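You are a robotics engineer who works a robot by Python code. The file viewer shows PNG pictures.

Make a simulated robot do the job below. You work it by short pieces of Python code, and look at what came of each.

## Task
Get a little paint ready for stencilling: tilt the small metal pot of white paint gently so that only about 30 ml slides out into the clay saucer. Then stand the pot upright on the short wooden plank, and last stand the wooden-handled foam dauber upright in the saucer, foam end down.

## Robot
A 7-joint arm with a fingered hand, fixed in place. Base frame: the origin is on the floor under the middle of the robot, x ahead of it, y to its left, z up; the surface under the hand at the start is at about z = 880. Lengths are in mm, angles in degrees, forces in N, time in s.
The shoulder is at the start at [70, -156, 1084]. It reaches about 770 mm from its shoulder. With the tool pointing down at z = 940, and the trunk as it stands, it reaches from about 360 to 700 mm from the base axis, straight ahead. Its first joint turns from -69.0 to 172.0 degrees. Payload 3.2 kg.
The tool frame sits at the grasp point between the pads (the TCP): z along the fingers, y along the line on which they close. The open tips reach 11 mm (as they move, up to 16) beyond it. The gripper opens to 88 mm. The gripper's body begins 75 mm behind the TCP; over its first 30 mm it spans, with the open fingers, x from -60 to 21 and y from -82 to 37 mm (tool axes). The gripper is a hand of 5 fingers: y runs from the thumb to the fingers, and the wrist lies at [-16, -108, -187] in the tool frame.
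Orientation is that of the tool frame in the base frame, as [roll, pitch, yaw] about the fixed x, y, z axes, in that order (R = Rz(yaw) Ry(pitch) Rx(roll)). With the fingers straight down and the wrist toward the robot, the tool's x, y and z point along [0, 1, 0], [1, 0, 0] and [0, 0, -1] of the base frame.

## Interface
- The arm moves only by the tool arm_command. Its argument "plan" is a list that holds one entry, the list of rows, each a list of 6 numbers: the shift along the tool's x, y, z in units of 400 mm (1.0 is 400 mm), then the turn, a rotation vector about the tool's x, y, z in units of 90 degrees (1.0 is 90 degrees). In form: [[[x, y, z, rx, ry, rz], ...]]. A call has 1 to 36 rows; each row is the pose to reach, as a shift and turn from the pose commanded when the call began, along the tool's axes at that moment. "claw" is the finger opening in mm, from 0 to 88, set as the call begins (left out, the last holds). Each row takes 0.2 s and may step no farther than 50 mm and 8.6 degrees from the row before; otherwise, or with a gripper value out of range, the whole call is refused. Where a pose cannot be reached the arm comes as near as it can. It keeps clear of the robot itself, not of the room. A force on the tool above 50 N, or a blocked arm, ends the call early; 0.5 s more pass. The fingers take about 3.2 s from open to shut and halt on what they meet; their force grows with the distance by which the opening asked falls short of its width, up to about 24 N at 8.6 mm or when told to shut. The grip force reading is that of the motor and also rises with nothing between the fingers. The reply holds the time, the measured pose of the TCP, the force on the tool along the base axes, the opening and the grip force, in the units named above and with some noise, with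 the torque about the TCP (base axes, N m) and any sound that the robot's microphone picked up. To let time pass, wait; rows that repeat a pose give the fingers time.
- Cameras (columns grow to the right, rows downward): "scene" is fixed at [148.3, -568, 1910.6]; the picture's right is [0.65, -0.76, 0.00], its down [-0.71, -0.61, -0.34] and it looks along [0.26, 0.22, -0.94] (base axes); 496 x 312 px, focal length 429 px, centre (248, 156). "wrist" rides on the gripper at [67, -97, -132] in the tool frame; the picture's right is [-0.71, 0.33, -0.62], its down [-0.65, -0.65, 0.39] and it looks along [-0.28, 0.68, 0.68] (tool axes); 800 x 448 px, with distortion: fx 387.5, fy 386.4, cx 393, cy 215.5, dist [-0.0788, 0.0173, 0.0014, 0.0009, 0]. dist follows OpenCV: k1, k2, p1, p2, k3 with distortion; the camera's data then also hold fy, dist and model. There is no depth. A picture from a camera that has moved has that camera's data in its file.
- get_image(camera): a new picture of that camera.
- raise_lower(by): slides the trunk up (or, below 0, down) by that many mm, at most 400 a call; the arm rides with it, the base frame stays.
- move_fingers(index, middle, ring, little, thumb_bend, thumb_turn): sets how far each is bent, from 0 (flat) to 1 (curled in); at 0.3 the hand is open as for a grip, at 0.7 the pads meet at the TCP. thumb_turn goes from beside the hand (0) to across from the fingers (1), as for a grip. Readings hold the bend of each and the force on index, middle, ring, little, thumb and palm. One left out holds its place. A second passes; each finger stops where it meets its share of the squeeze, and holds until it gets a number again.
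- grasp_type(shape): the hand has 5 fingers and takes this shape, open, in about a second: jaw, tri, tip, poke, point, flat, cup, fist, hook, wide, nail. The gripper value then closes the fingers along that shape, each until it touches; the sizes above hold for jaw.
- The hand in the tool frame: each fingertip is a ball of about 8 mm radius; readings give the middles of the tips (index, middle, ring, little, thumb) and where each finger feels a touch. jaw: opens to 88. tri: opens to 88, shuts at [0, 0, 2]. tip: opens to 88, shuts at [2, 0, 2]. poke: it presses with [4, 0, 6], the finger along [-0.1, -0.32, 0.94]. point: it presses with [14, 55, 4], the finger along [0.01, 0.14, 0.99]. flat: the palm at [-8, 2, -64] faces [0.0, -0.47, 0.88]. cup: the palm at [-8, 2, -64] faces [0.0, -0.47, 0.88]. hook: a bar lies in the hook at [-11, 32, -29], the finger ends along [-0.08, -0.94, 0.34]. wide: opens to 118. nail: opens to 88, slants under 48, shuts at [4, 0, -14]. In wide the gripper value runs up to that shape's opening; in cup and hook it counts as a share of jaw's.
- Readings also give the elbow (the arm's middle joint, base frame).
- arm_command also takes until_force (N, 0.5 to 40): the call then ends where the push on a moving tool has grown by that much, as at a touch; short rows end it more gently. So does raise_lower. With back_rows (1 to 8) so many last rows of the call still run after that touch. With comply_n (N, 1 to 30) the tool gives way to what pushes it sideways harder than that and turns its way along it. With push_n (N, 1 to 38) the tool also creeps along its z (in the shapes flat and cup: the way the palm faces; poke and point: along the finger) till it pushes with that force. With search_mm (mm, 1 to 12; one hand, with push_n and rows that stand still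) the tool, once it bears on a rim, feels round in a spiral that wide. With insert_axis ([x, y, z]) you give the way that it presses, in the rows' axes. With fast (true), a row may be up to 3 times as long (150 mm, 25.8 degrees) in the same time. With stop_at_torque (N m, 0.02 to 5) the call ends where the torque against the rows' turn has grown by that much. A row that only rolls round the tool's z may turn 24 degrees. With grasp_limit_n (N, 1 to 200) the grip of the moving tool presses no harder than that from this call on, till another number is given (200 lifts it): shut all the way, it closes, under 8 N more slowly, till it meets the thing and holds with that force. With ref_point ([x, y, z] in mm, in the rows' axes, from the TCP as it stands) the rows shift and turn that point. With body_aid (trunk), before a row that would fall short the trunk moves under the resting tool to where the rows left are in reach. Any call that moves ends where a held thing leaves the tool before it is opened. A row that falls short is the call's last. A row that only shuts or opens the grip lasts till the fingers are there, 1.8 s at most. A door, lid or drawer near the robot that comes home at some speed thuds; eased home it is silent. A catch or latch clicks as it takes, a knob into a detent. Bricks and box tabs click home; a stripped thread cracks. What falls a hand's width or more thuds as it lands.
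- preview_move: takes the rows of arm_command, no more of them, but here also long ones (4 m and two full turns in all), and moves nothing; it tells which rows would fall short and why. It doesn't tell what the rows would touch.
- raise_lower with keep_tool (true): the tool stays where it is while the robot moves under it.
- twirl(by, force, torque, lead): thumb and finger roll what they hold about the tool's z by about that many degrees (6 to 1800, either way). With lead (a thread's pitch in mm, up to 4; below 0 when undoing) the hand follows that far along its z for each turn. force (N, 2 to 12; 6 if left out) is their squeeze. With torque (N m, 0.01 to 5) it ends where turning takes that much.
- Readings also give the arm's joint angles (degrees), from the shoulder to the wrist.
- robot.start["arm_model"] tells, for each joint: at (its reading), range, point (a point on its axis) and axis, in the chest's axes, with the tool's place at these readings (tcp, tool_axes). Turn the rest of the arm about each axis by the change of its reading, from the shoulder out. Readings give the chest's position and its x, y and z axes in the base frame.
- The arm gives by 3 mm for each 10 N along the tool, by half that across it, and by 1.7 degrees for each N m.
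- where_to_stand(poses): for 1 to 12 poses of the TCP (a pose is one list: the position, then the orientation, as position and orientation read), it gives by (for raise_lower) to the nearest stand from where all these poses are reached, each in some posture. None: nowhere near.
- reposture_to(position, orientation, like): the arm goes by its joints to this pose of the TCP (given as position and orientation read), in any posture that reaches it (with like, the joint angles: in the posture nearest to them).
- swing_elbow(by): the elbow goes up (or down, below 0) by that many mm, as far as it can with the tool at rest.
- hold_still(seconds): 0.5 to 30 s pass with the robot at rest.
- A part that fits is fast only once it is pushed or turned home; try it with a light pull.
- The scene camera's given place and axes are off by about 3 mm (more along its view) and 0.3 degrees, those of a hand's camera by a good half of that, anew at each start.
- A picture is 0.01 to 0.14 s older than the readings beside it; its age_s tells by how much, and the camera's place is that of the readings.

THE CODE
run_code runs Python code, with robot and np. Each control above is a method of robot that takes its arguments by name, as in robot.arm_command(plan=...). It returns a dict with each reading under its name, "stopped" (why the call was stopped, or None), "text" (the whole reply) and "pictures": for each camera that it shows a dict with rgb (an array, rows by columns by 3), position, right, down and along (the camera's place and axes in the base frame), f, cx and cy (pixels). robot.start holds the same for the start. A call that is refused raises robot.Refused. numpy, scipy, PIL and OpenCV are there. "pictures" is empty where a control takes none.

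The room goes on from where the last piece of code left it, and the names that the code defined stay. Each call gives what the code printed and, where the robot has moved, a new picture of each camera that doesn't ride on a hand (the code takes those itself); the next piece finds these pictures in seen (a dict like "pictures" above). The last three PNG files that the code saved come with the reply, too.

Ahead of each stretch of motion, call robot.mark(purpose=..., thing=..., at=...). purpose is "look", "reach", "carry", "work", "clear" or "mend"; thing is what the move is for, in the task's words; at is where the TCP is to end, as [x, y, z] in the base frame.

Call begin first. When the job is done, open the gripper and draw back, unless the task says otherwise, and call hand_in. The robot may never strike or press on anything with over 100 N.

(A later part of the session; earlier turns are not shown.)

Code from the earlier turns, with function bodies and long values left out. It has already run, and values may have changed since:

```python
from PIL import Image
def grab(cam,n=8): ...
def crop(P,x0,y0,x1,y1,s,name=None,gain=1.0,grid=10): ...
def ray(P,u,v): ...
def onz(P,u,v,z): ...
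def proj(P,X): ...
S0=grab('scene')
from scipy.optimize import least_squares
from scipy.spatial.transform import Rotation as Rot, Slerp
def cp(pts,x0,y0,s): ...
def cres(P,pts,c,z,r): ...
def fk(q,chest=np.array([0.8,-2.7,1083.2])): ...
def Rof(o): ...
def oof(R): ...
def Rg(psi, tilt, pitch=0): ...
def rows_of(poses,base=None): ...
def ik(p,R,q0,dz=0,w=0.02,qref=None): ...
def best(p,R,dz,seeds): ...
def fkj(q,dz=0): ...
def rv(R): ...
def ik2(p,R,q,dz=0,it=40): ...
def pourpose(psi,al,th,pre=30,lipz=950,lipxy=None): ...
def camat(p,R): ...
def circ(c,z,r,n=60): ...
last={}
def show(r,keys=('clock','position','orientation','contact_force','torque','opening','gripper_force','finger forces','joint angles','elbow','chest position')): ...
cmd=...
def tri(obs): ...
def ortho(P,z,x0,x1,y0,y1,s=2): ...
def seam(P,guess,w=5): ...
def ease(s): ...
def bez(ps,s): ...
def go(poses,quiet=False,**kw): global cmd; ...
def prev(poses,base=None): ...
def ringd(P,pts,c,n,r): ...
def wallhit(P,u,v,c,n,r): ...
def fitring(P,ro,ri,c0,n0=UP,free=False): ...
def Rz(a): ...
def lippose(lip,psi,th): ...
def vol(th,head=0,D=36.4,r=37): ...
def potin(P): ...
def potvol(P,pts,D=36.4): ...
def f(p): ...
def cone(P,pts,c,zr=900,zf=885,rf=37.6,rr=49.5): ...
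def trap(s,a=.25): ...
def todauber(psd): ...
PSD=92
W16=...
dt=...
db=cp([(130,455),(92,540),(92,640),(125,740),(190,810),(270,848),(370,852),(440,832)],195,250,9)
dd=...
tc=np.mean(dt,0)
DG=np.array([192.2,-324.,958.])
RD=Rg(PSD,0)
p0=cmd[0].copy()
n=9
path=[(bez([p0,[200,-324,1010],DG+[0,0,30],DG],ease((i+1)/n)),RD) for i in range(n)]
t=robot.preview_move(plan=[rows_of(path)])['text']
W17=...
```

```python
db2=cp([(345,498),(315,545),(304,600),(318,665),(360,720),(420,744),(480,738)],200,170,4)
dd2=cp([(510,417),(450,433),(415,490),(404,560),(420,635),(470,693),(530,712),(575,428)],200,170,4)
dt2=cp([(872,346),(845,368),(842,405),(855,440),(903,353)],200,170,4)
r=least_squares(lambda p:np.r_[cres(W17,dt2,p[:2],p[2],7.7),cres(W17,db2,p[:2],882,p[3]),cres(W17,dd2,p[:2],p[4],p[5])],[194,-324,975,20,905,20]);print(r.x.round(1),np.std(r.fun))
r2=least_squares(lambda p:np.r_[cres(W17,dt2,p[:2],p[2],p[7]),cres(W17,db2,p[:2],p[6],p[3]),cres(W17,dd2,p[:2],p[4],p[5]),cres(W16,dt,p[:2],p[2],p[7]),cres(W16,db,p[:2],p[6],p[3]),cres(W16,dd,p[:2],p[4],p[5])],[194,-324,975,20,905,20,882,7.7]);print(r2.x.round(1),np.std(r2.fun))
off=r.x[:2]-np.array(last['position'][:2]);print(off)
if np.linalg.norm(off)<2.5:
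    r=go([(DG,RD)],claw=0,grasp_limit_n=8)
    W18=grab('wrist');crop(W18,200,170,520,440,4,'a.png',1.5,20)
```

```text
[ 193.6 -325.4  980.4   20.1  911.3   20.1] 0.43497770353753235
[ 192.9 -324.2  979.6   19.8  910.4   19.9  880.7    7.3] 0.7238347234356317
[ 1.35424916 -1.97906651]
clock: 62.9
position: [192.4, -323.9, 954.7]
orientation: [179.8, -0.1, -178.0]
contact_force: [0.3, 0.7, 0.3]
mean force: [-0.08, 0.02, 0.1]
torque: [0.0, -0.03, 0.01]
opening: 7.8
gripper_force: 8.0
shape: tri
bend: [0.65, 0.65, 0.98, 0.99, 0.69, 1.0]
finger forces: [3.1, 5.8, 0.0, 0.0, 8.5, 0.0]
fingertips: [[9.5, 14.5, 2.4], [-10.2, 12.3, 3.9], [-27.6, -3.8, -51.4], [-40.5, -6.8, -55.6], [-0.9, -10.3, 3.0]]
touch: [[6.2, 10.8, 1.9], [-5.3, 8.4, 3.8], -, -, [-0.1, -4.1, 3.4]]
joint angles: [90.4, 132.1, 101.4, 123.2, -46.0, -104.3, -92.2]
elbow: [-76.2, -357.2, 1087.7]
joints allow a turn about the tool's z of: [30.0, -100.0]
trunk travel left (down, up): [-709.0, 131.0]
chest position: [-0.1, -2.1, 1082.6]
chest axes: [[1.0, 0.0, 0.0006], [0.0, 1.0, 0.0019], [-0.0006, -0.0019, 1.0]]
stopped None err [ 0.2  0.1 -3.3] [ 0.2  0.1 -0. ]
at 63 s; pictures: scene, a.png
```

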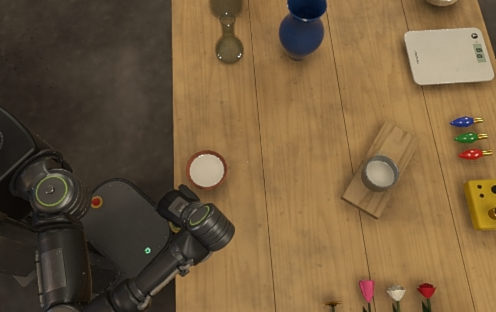

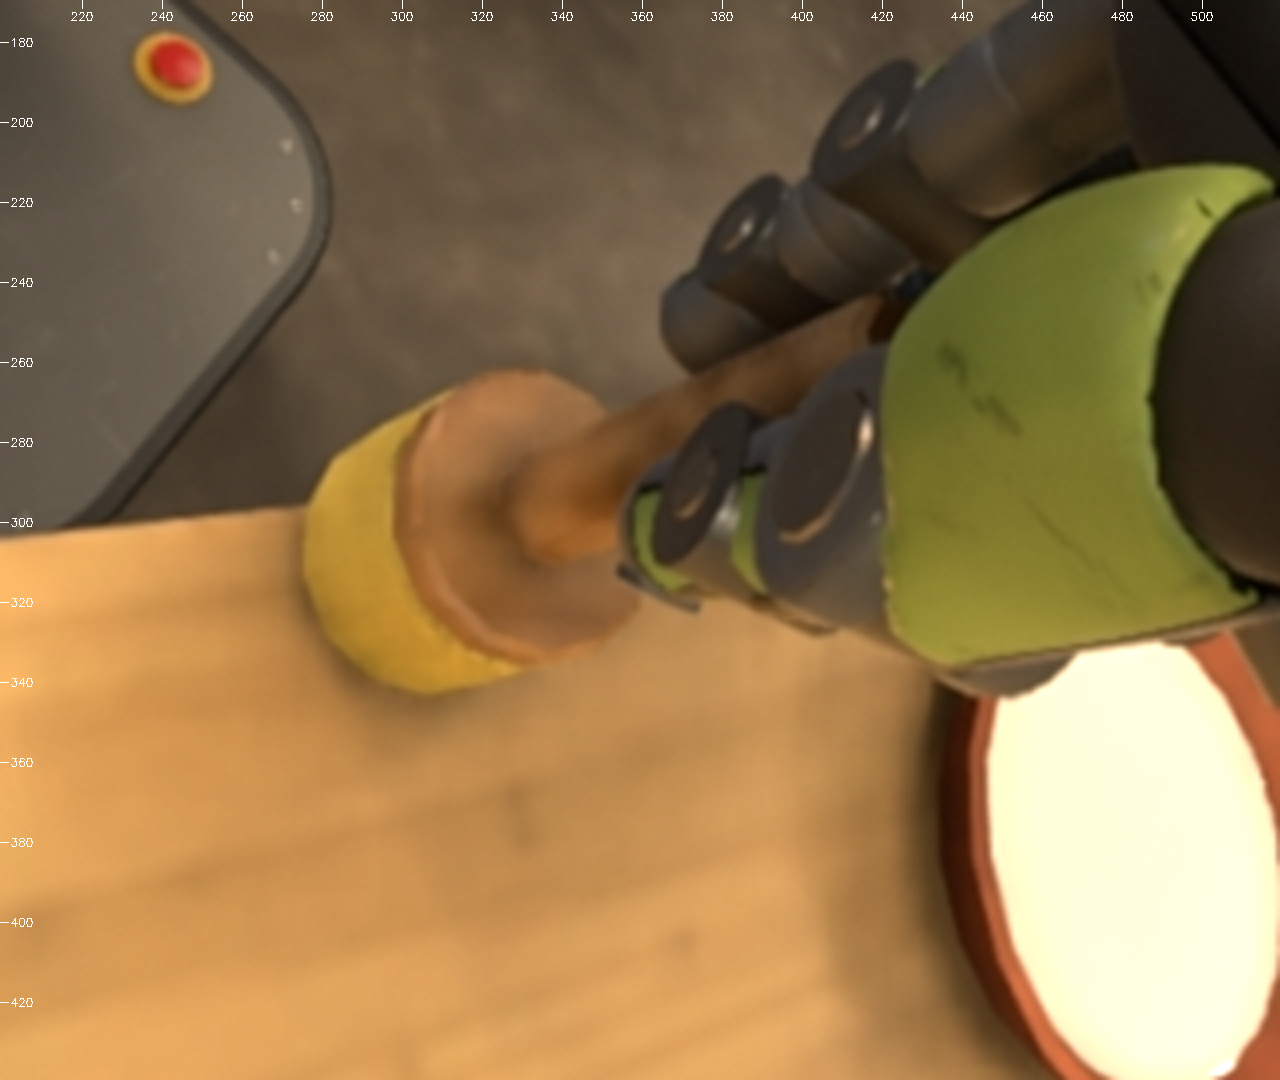

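```python
PS2=72;R2=Rg(PS2,0);SC=np.array([332.,-281.]);E=np.r_[SC,982]-R2@[0,3.5,0];p0=cmd[0].copy();n=14
path=[(bez([p0,p0+[0,0,55],E+[-10,-3,35],E],ease((i+1)/n)),Rg(PSD+(PS2-PSD)*ease(ease((i+1)/n)),0)) for i in range(n)]
t=robot.preview_move(plan=[rows_of(path+[(E-[0,0,28],R2)])])['text'];print(t)
if t.startswith('every'):
    robot.mark(purpose='carry',thing='foam dauber into the clay saucer',at=[float(E[0]),float(E[1]),958.])
    r=go(path)
    W19=grab('wrist');crop(W19,170,170,490,440,4,'a.png',1.3,20)
```

```text
every row is in reach
fingertips at the last pose, as now bent (base frame): [[328.0, -268.0, 950.0], [345.0, -276.0, 948.0], [357.0, -297.0, 1003.0], [369.0, -304.0, 1008.0], [329.0, -294.0, 949.0]]
clock: 66.0
position: [332.0, -284.5, 979.9]
orientation: [179.7, 0.3, 162.1]
contact_force: [-0.3, 0.5, -0.6]
torque: [0.05, -0.02, -0.01]
opening: 7.3
gripper_force: 8.4
shape: tri
bend: [0.65, 0.66, 1.0, 1.0, 0.69, 1.0]
finger forces: [4.6, 7.0, 0.0, 0.1, 7.4, 0.0]
fingertips: [[9.6, 15.3, 2.3], [-10.7, 11.8, 3.9], [-28.2, -2.3, -54.6], [-41.9, -5.7, -59.5], [0.0, -9.0, 2.2]]
touch: [[5.8, 10.1, 2.3], [-6.2, 8.7, 4.7], -, -, [0.6, -3.8, 3.1]]
joint angles: [86.8, 108.1, 108.2, 114.4, -49.6, -85.9, -62.1]
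elbow: [19.0, -398.9, 1096.8]
joints allow a turn about the tool's z of: [70.0, -50.0]
trunk travel left (down, up): [-709.0, 131.0]
chest position: [0.5, -2.1, 1082.6]
chest axes: [[1.0, 0.0, 0.0001], [0.0, 1.0, 0.0019], [-0.0001, -0.0019, 1.0]]
stopped None err [ 1.1 -0.2 -2.1] [ 0.2 -0.4  0.1]
at 66 s; pictures: scene, a.png
```

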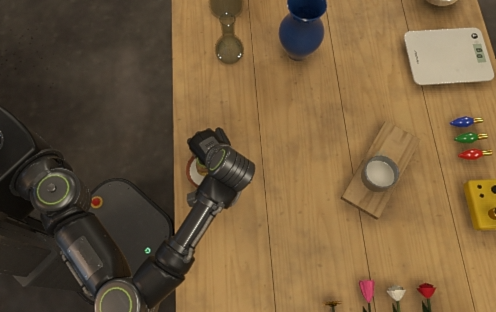

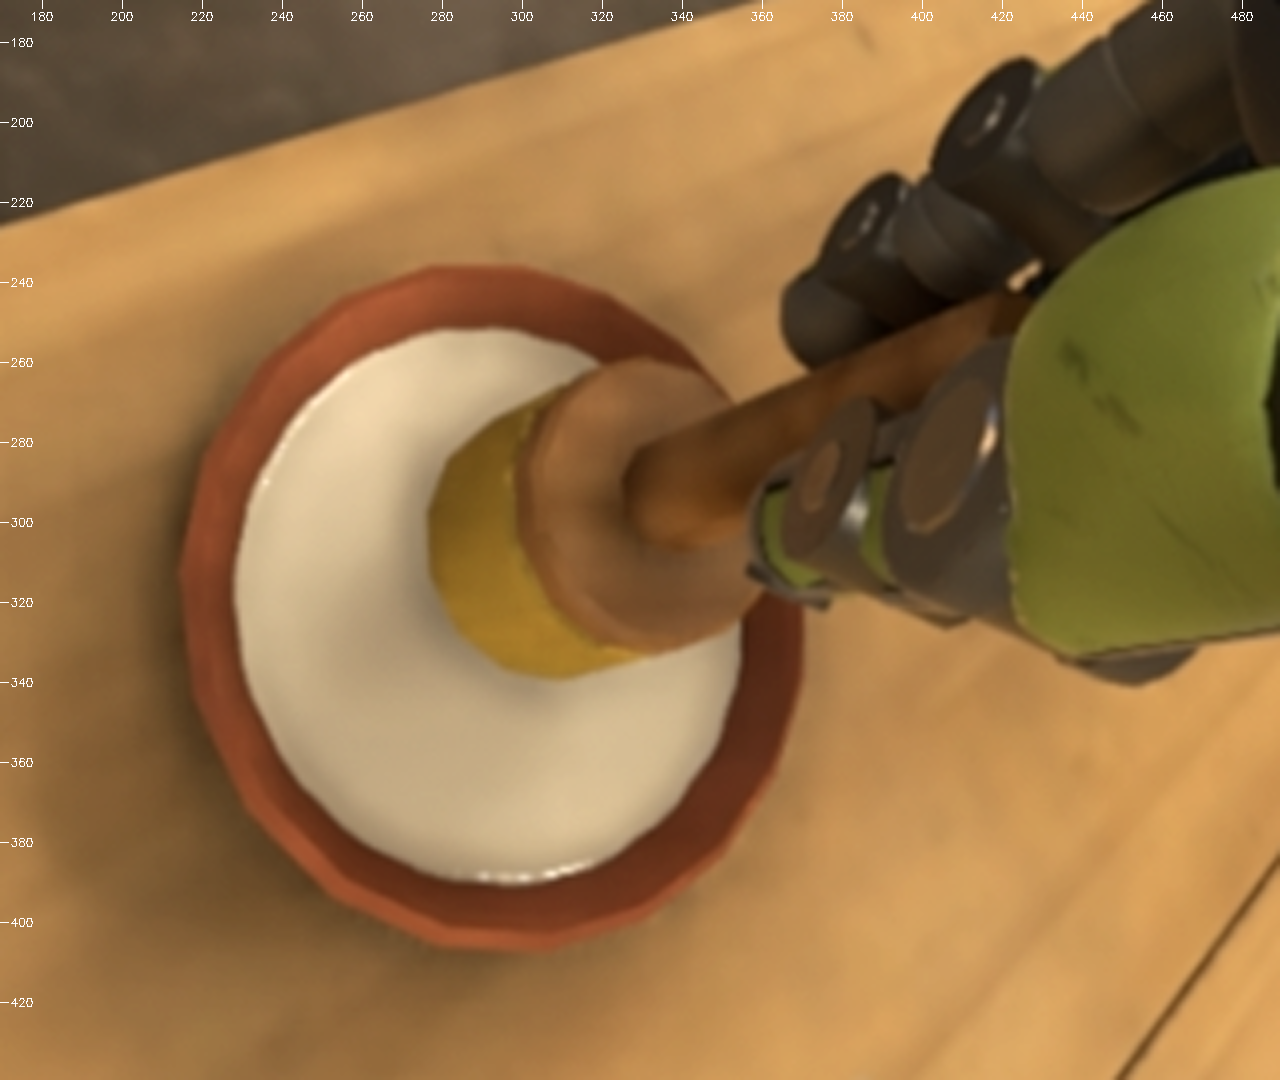

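```python
zs=[978.5,974.5,970.5,967.5,965,963,961.5,960.3,959.3,958.4,957.6,957]
path=[(np.array([E[0]-1*min(1,(i+1)/3),E[1]-1*min(1,(i+1)/3),z]),R2) for i,z in enumerate(zs)]
robot.mark(purpose='carry',thing='foam dauber into the clay saucer',at=[float(E[0]),float(E[1]),958.])
r=go(path,until_force=2)
W20=grab('wrist',4);crop(W20,170,170,490,440,4,'a.png',1.3,20)
```

```text
clock: 68.2
position: [330.7, -284.5, 959.9]
orientation: [179.7, 0.4, 162.2]
contact_force: [0.4, 0.0, 0.6]
torque: [-0.01, -0.01, 0.02]
opening: 7.4
gripper_force: 8.8
shape: tri
bend: [0.65, 0.67, 1.0, 1.0, 0.69, 1.0]
finger forces: [4.8, 7.1, 0.1, 0.0, 7.6, 0.1]
fingertips: [[9.6, 15.3, 2.3], [-10.2, 9.7, 3.6], [-28.2, -2.3, -54.6], [-41.9, -5.7, -59.5], [0.0, -9.0, 2.2]]
touch: [[6.6, 10.9, 2.7], [-5.8, 9.4, 3.9], -, -, [0.1, -3.0, 3.7]]
joint angles: [83.7, 109.6, 106.7, 115.6, -49.9, -82.4, -65.1]
elbow: [11.1, -399.7, 1097.9]
joints allow a turn about the tool's z of: [60.0, -60.0]
trunk travel left (down, up): [-708.0, 132.0]
chest position: [-0.6, -1.9, 1083.0]
chest axes: [[1.0, 0.0, 0.0003], [0.0, 1.0, 0.0018], [-0.0003, -0.0018, 1.0]]
stopped in row 8: the force on the tool changed by as much as was asked; the commanded pose now lies on the row's line, as far along as the tool got
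stopped stopped in row 8: the force on the tool changed by as much as was asked; the commanded pose now lies on the row's line, as far along as the tool got err [0.8 0.8 2.9] [ 0.2 -0.5  0.2]
at 68 s; pictures: scene, a.png
```

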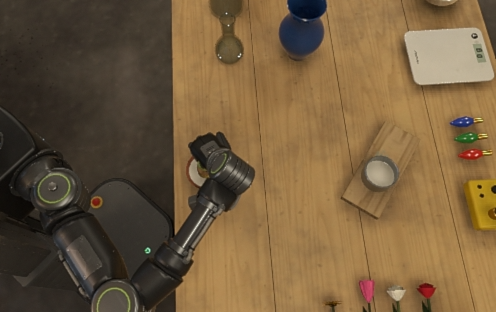

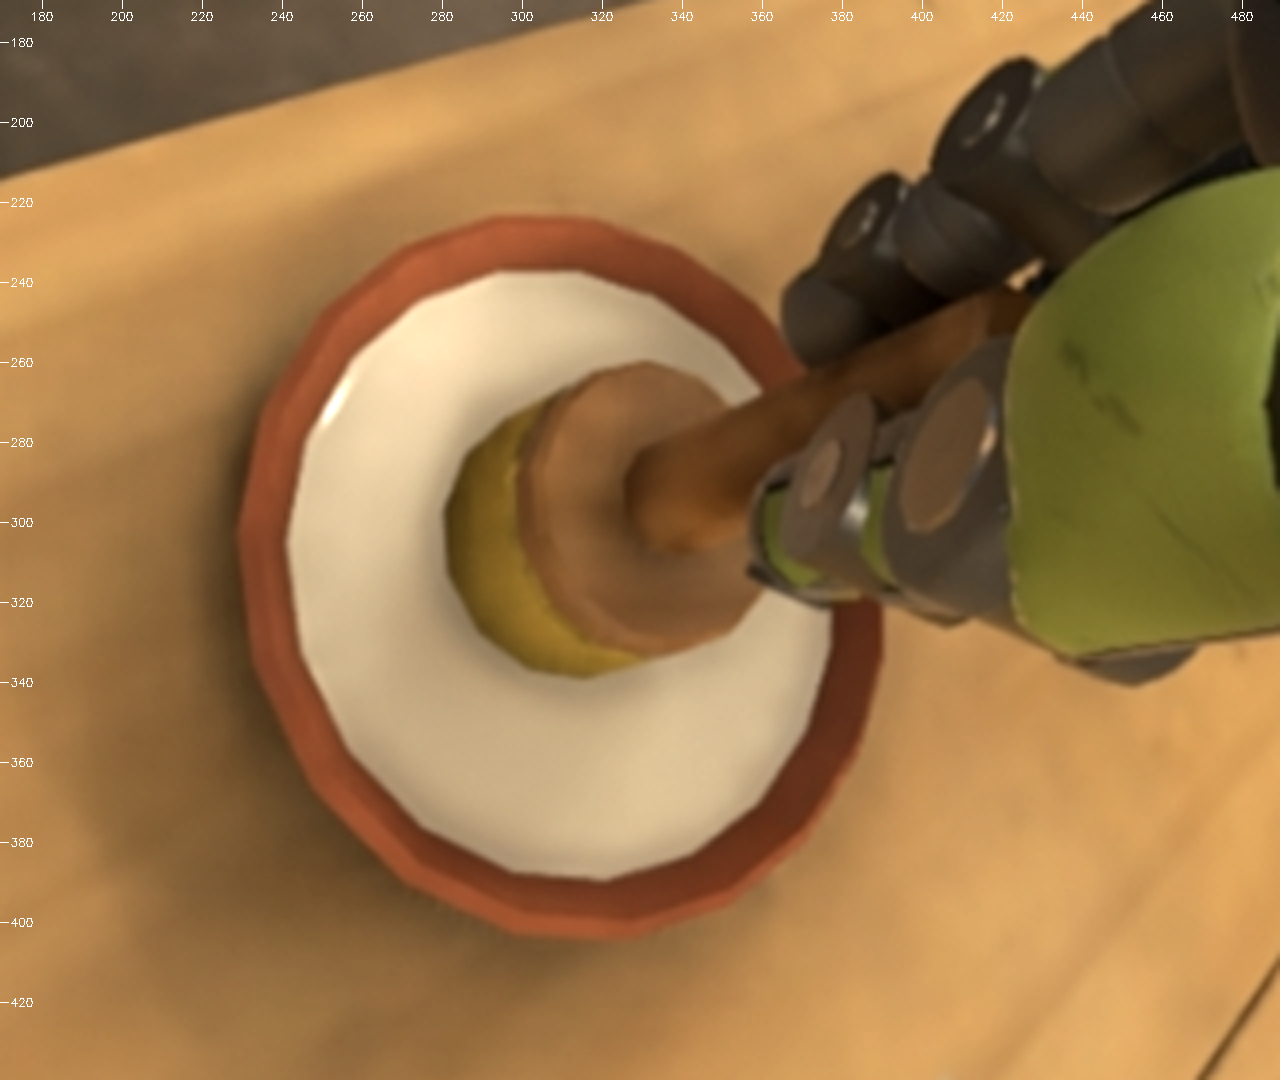

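```python
robot.mark(purpose='clear',thing='foam dauber in the saucer',at=[400.,-320.,1060.])
r=go([(cmd[0],cmd[1])],claw=52)
W21=grab('wrist',4);crop(W21,170,170,490,440,4,'a.png',1.3,20)
p0=cmd[0].copy();F=np.array([400,-320,1060.]);n=11
sl=Slerp([0,1],Rot.from_matrix([cmd[1],Rg(50,0)]))
path=[(bez([p0,p0+[0,0,70],p0+[5,-3,95],F],ease((i+1)/n)),sl(ease((i+1)/n)**2).as_matrix()) for i in range(n)]
prev(path);print(np.round([p for p,R in path]))
```

```text
clock: 69.9
position: [330.9, -284.7, 959.6]
orientation: [179.7, 0.4, 162.2]
contact_force: [0.0, 0.9, -0.5]
mean force: [-0.09, -0.27, 0.2]
torque: [0.03, 0.01, 0.0]
opening: 52.1
gripper_force: 0.1
shape: tri
bend: [0.46, 0.46, 0.95, 0.97, 0.49, 1.0]
finger forces: [0.1, 0.0, 0.0, 0.0, 0.0, 0.0]
fingertips: [[10.6, 33.7, 2.8], [-9.9, 34.0, 4.6], [-28.0, -5.1, -46.9], [-42.0, -6.8, -52.8], [-0.5, -34.9, 2.8]]
joint angles: [83.7, 109.6, 106.6, 115.6, -49.9, -82.4, -65.1]
elbow: [11.1, -399.7, 1097.9]
joints allow a turn about the tool's z of: [60.0, -60.0]
trunk travel left (down, up): [-708.0, 132.0]
chest position: [-0.4, -2.0, 1083.0]
chest axes: [[1.0, 0.0, 0.0001], [0.0, 1.0, 0.0019], [-0.0001, -0.0019, 1.0]]
stopped None err [ 0.2 -0.2 -0.3] [0. 0. 0.]
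every row is in reach
fingertips at the last pose, as now bent (base frame): [[415.0, -289.0, 1057.0], [430.0, -302.0, 1056.0], [419.0, -343.0, 1107.0], [428.0, -354.0, 1113.0], [379.0, -349.0, 1057.0]]
[[ 331. -285.  965.]
 [ 331. -285.  977.]
 [ 332. -285.  994.]
 [ 334. -286. 1011.]
 [ 338. -288. 1027.]
 [ 345. -292. 1040.]
 [ 357. -298. 1049.]
 [ 370. -305. 1055.]
 [ 385. -312. 1058.]
 [ 396. -318. 1060.]
 [ 400. -320. 1060.]]
at 70 s; pictures: scene, a.png
```

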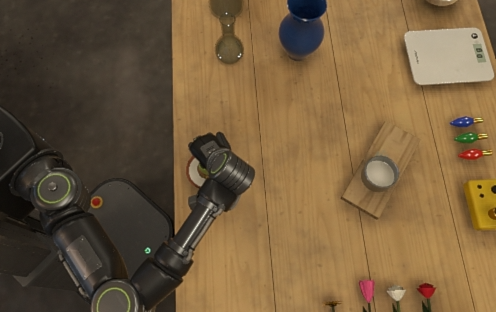

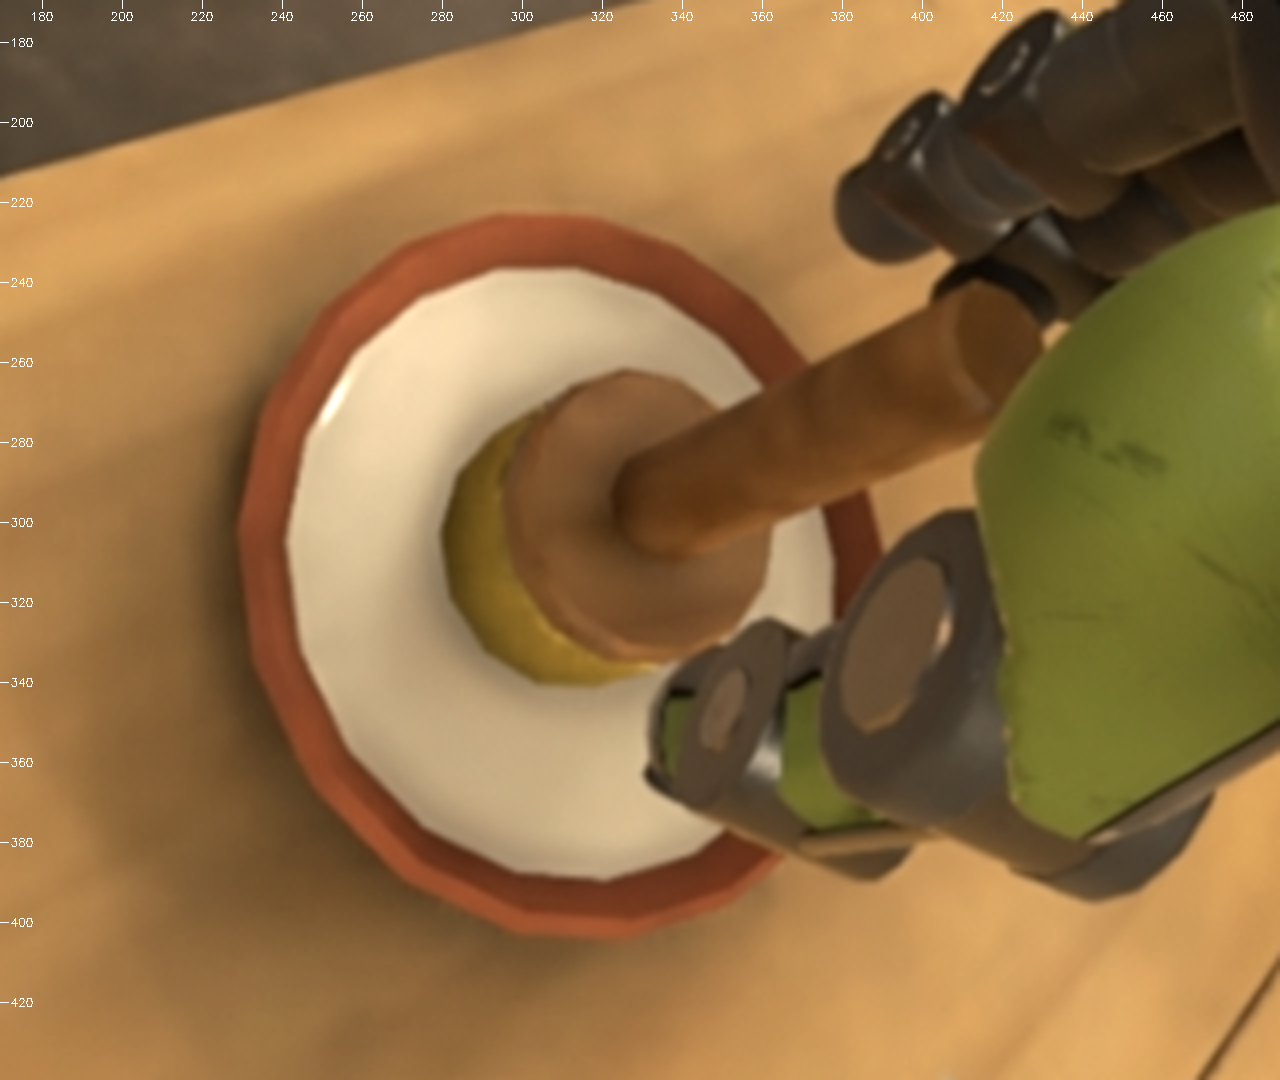

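```python
r=go(path,claw=88)
W22=grab('wrist',4);Image.fromarray(W22['rgb']).resize((1600,896),Image.BICUBIC).save('w.png')
S1=grab('scene');Image.fromarray(S1['rgb']).resize((1488,936),Image.LANCZOS).save('s.png')
```

```text
clock: 73.1
position: [399.7, -320.2, 1059.4]
orientation: [-179.9, -0.5, 139.6]
contact_force: [0.4, 0.2, 0.3]
torque: [-0.02, -0.02, 0.0]
opening: 87.8
gripper_force: 0.1
shape: tri
bend: [0.3, 0.3, 0.95, 0.96, 0.3, 0.98]
finger forces: [0.0, 0.0, 0.0, 0.0, 0.1, 0.1]
fingertips: [[9.9, 49.7, -0.6], [-8.4, 52.4, 2.6], [-28.0, -5.1, -46.9], [-42.0, -6.8, -52.8], [0.5, -52.7, 2.6]]
joint angles: [90.0, 93.3, 119.6, 96.9, -60.8, -91.5, -37.8]
elbow: [80.9, -403.0, 1099.7]
joints allow a turn about the tool's z of: [100.0, -40.0]
trunk travel left (down, up): [-708.0, 132.0]
chest position: [-0.2, -2.1, 1083.0]
chest axes: [[1.0, 0.0, -0.0001], [0.0, 1.0, 0.0019], [0.0001, -0.0019, 1.0]]
stopped None err [-0.3 -0.2 -0.6] [ 0.2  0.4 -0.4]
at 73 s; pictures: scene, w.png, s.png
```

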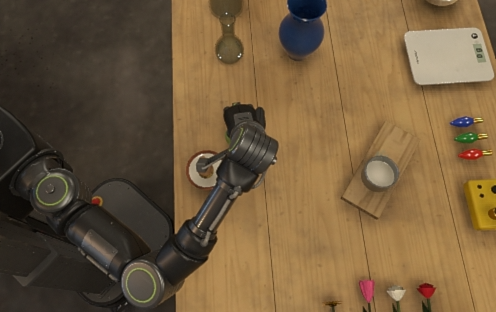

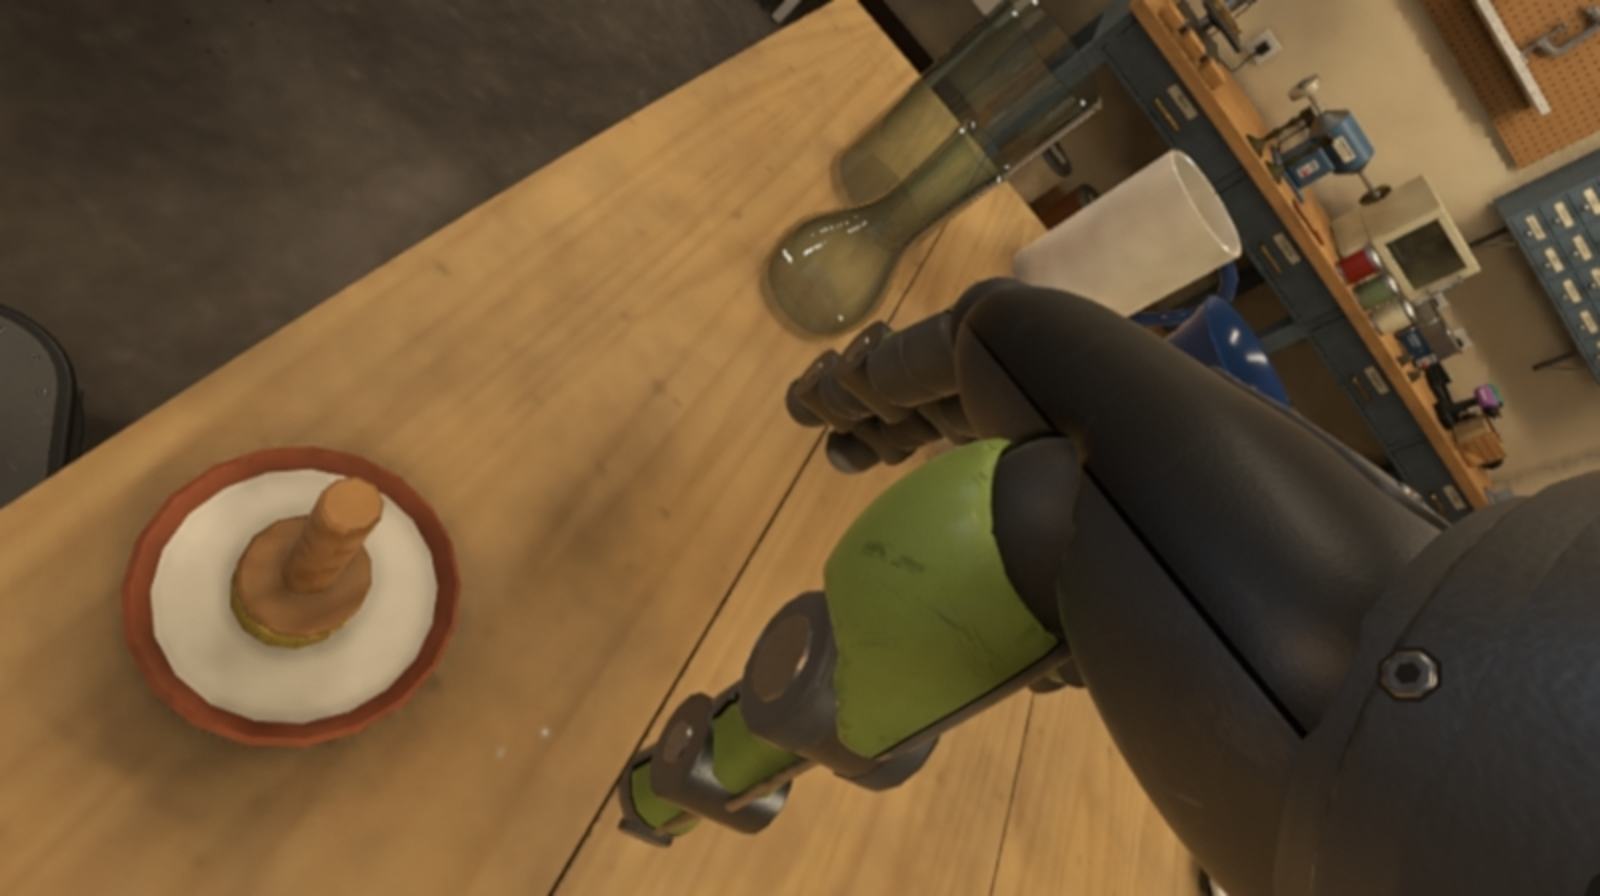

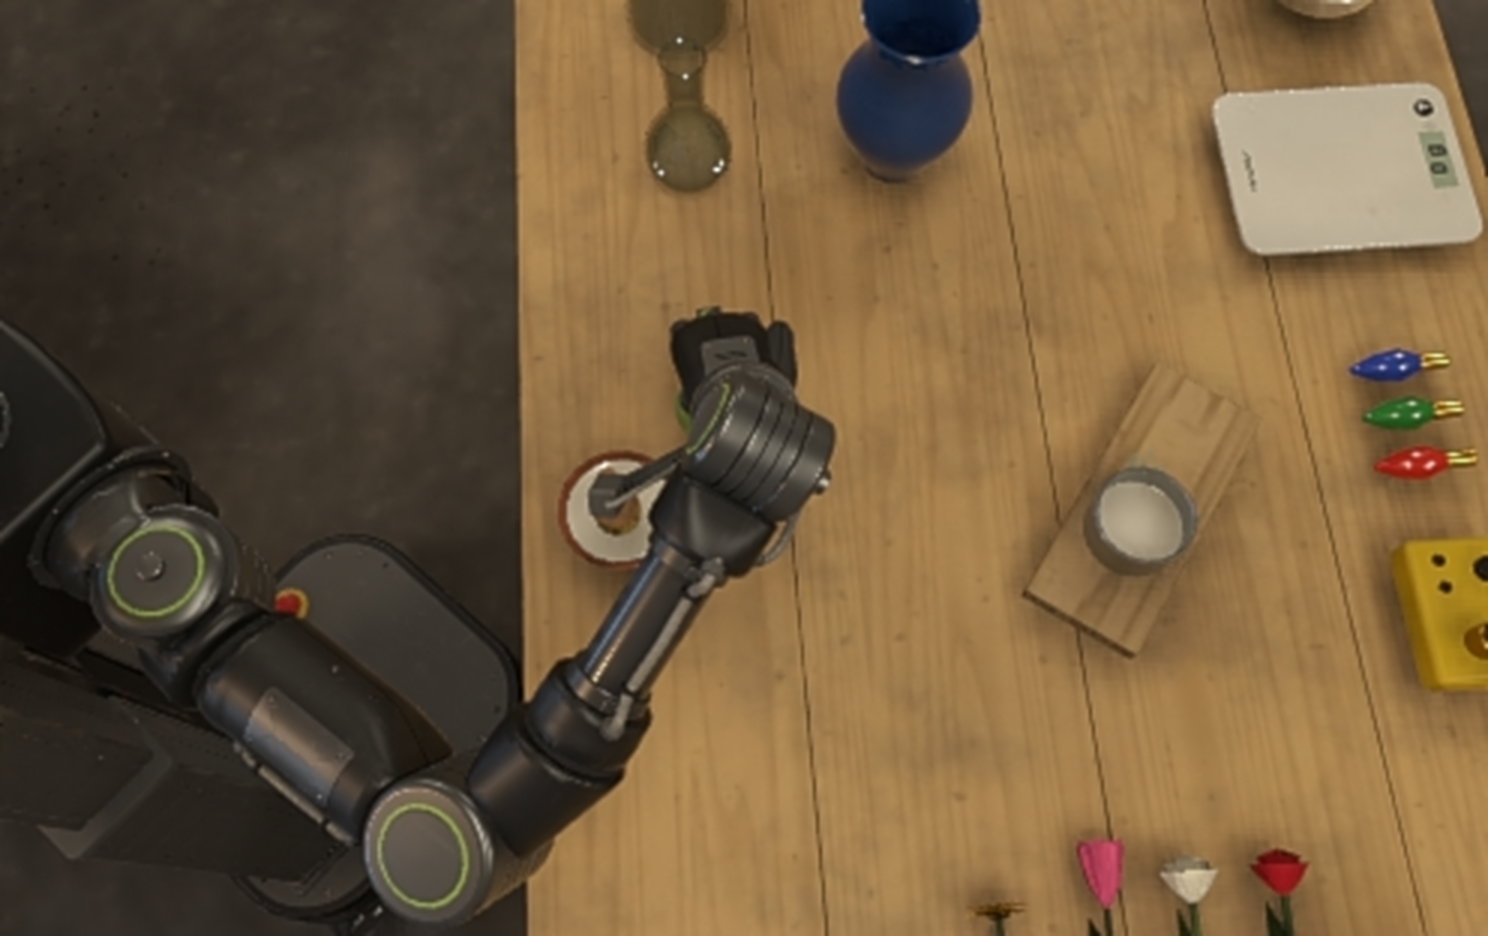

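Request:
hand_in()

```text
Handed in.
```

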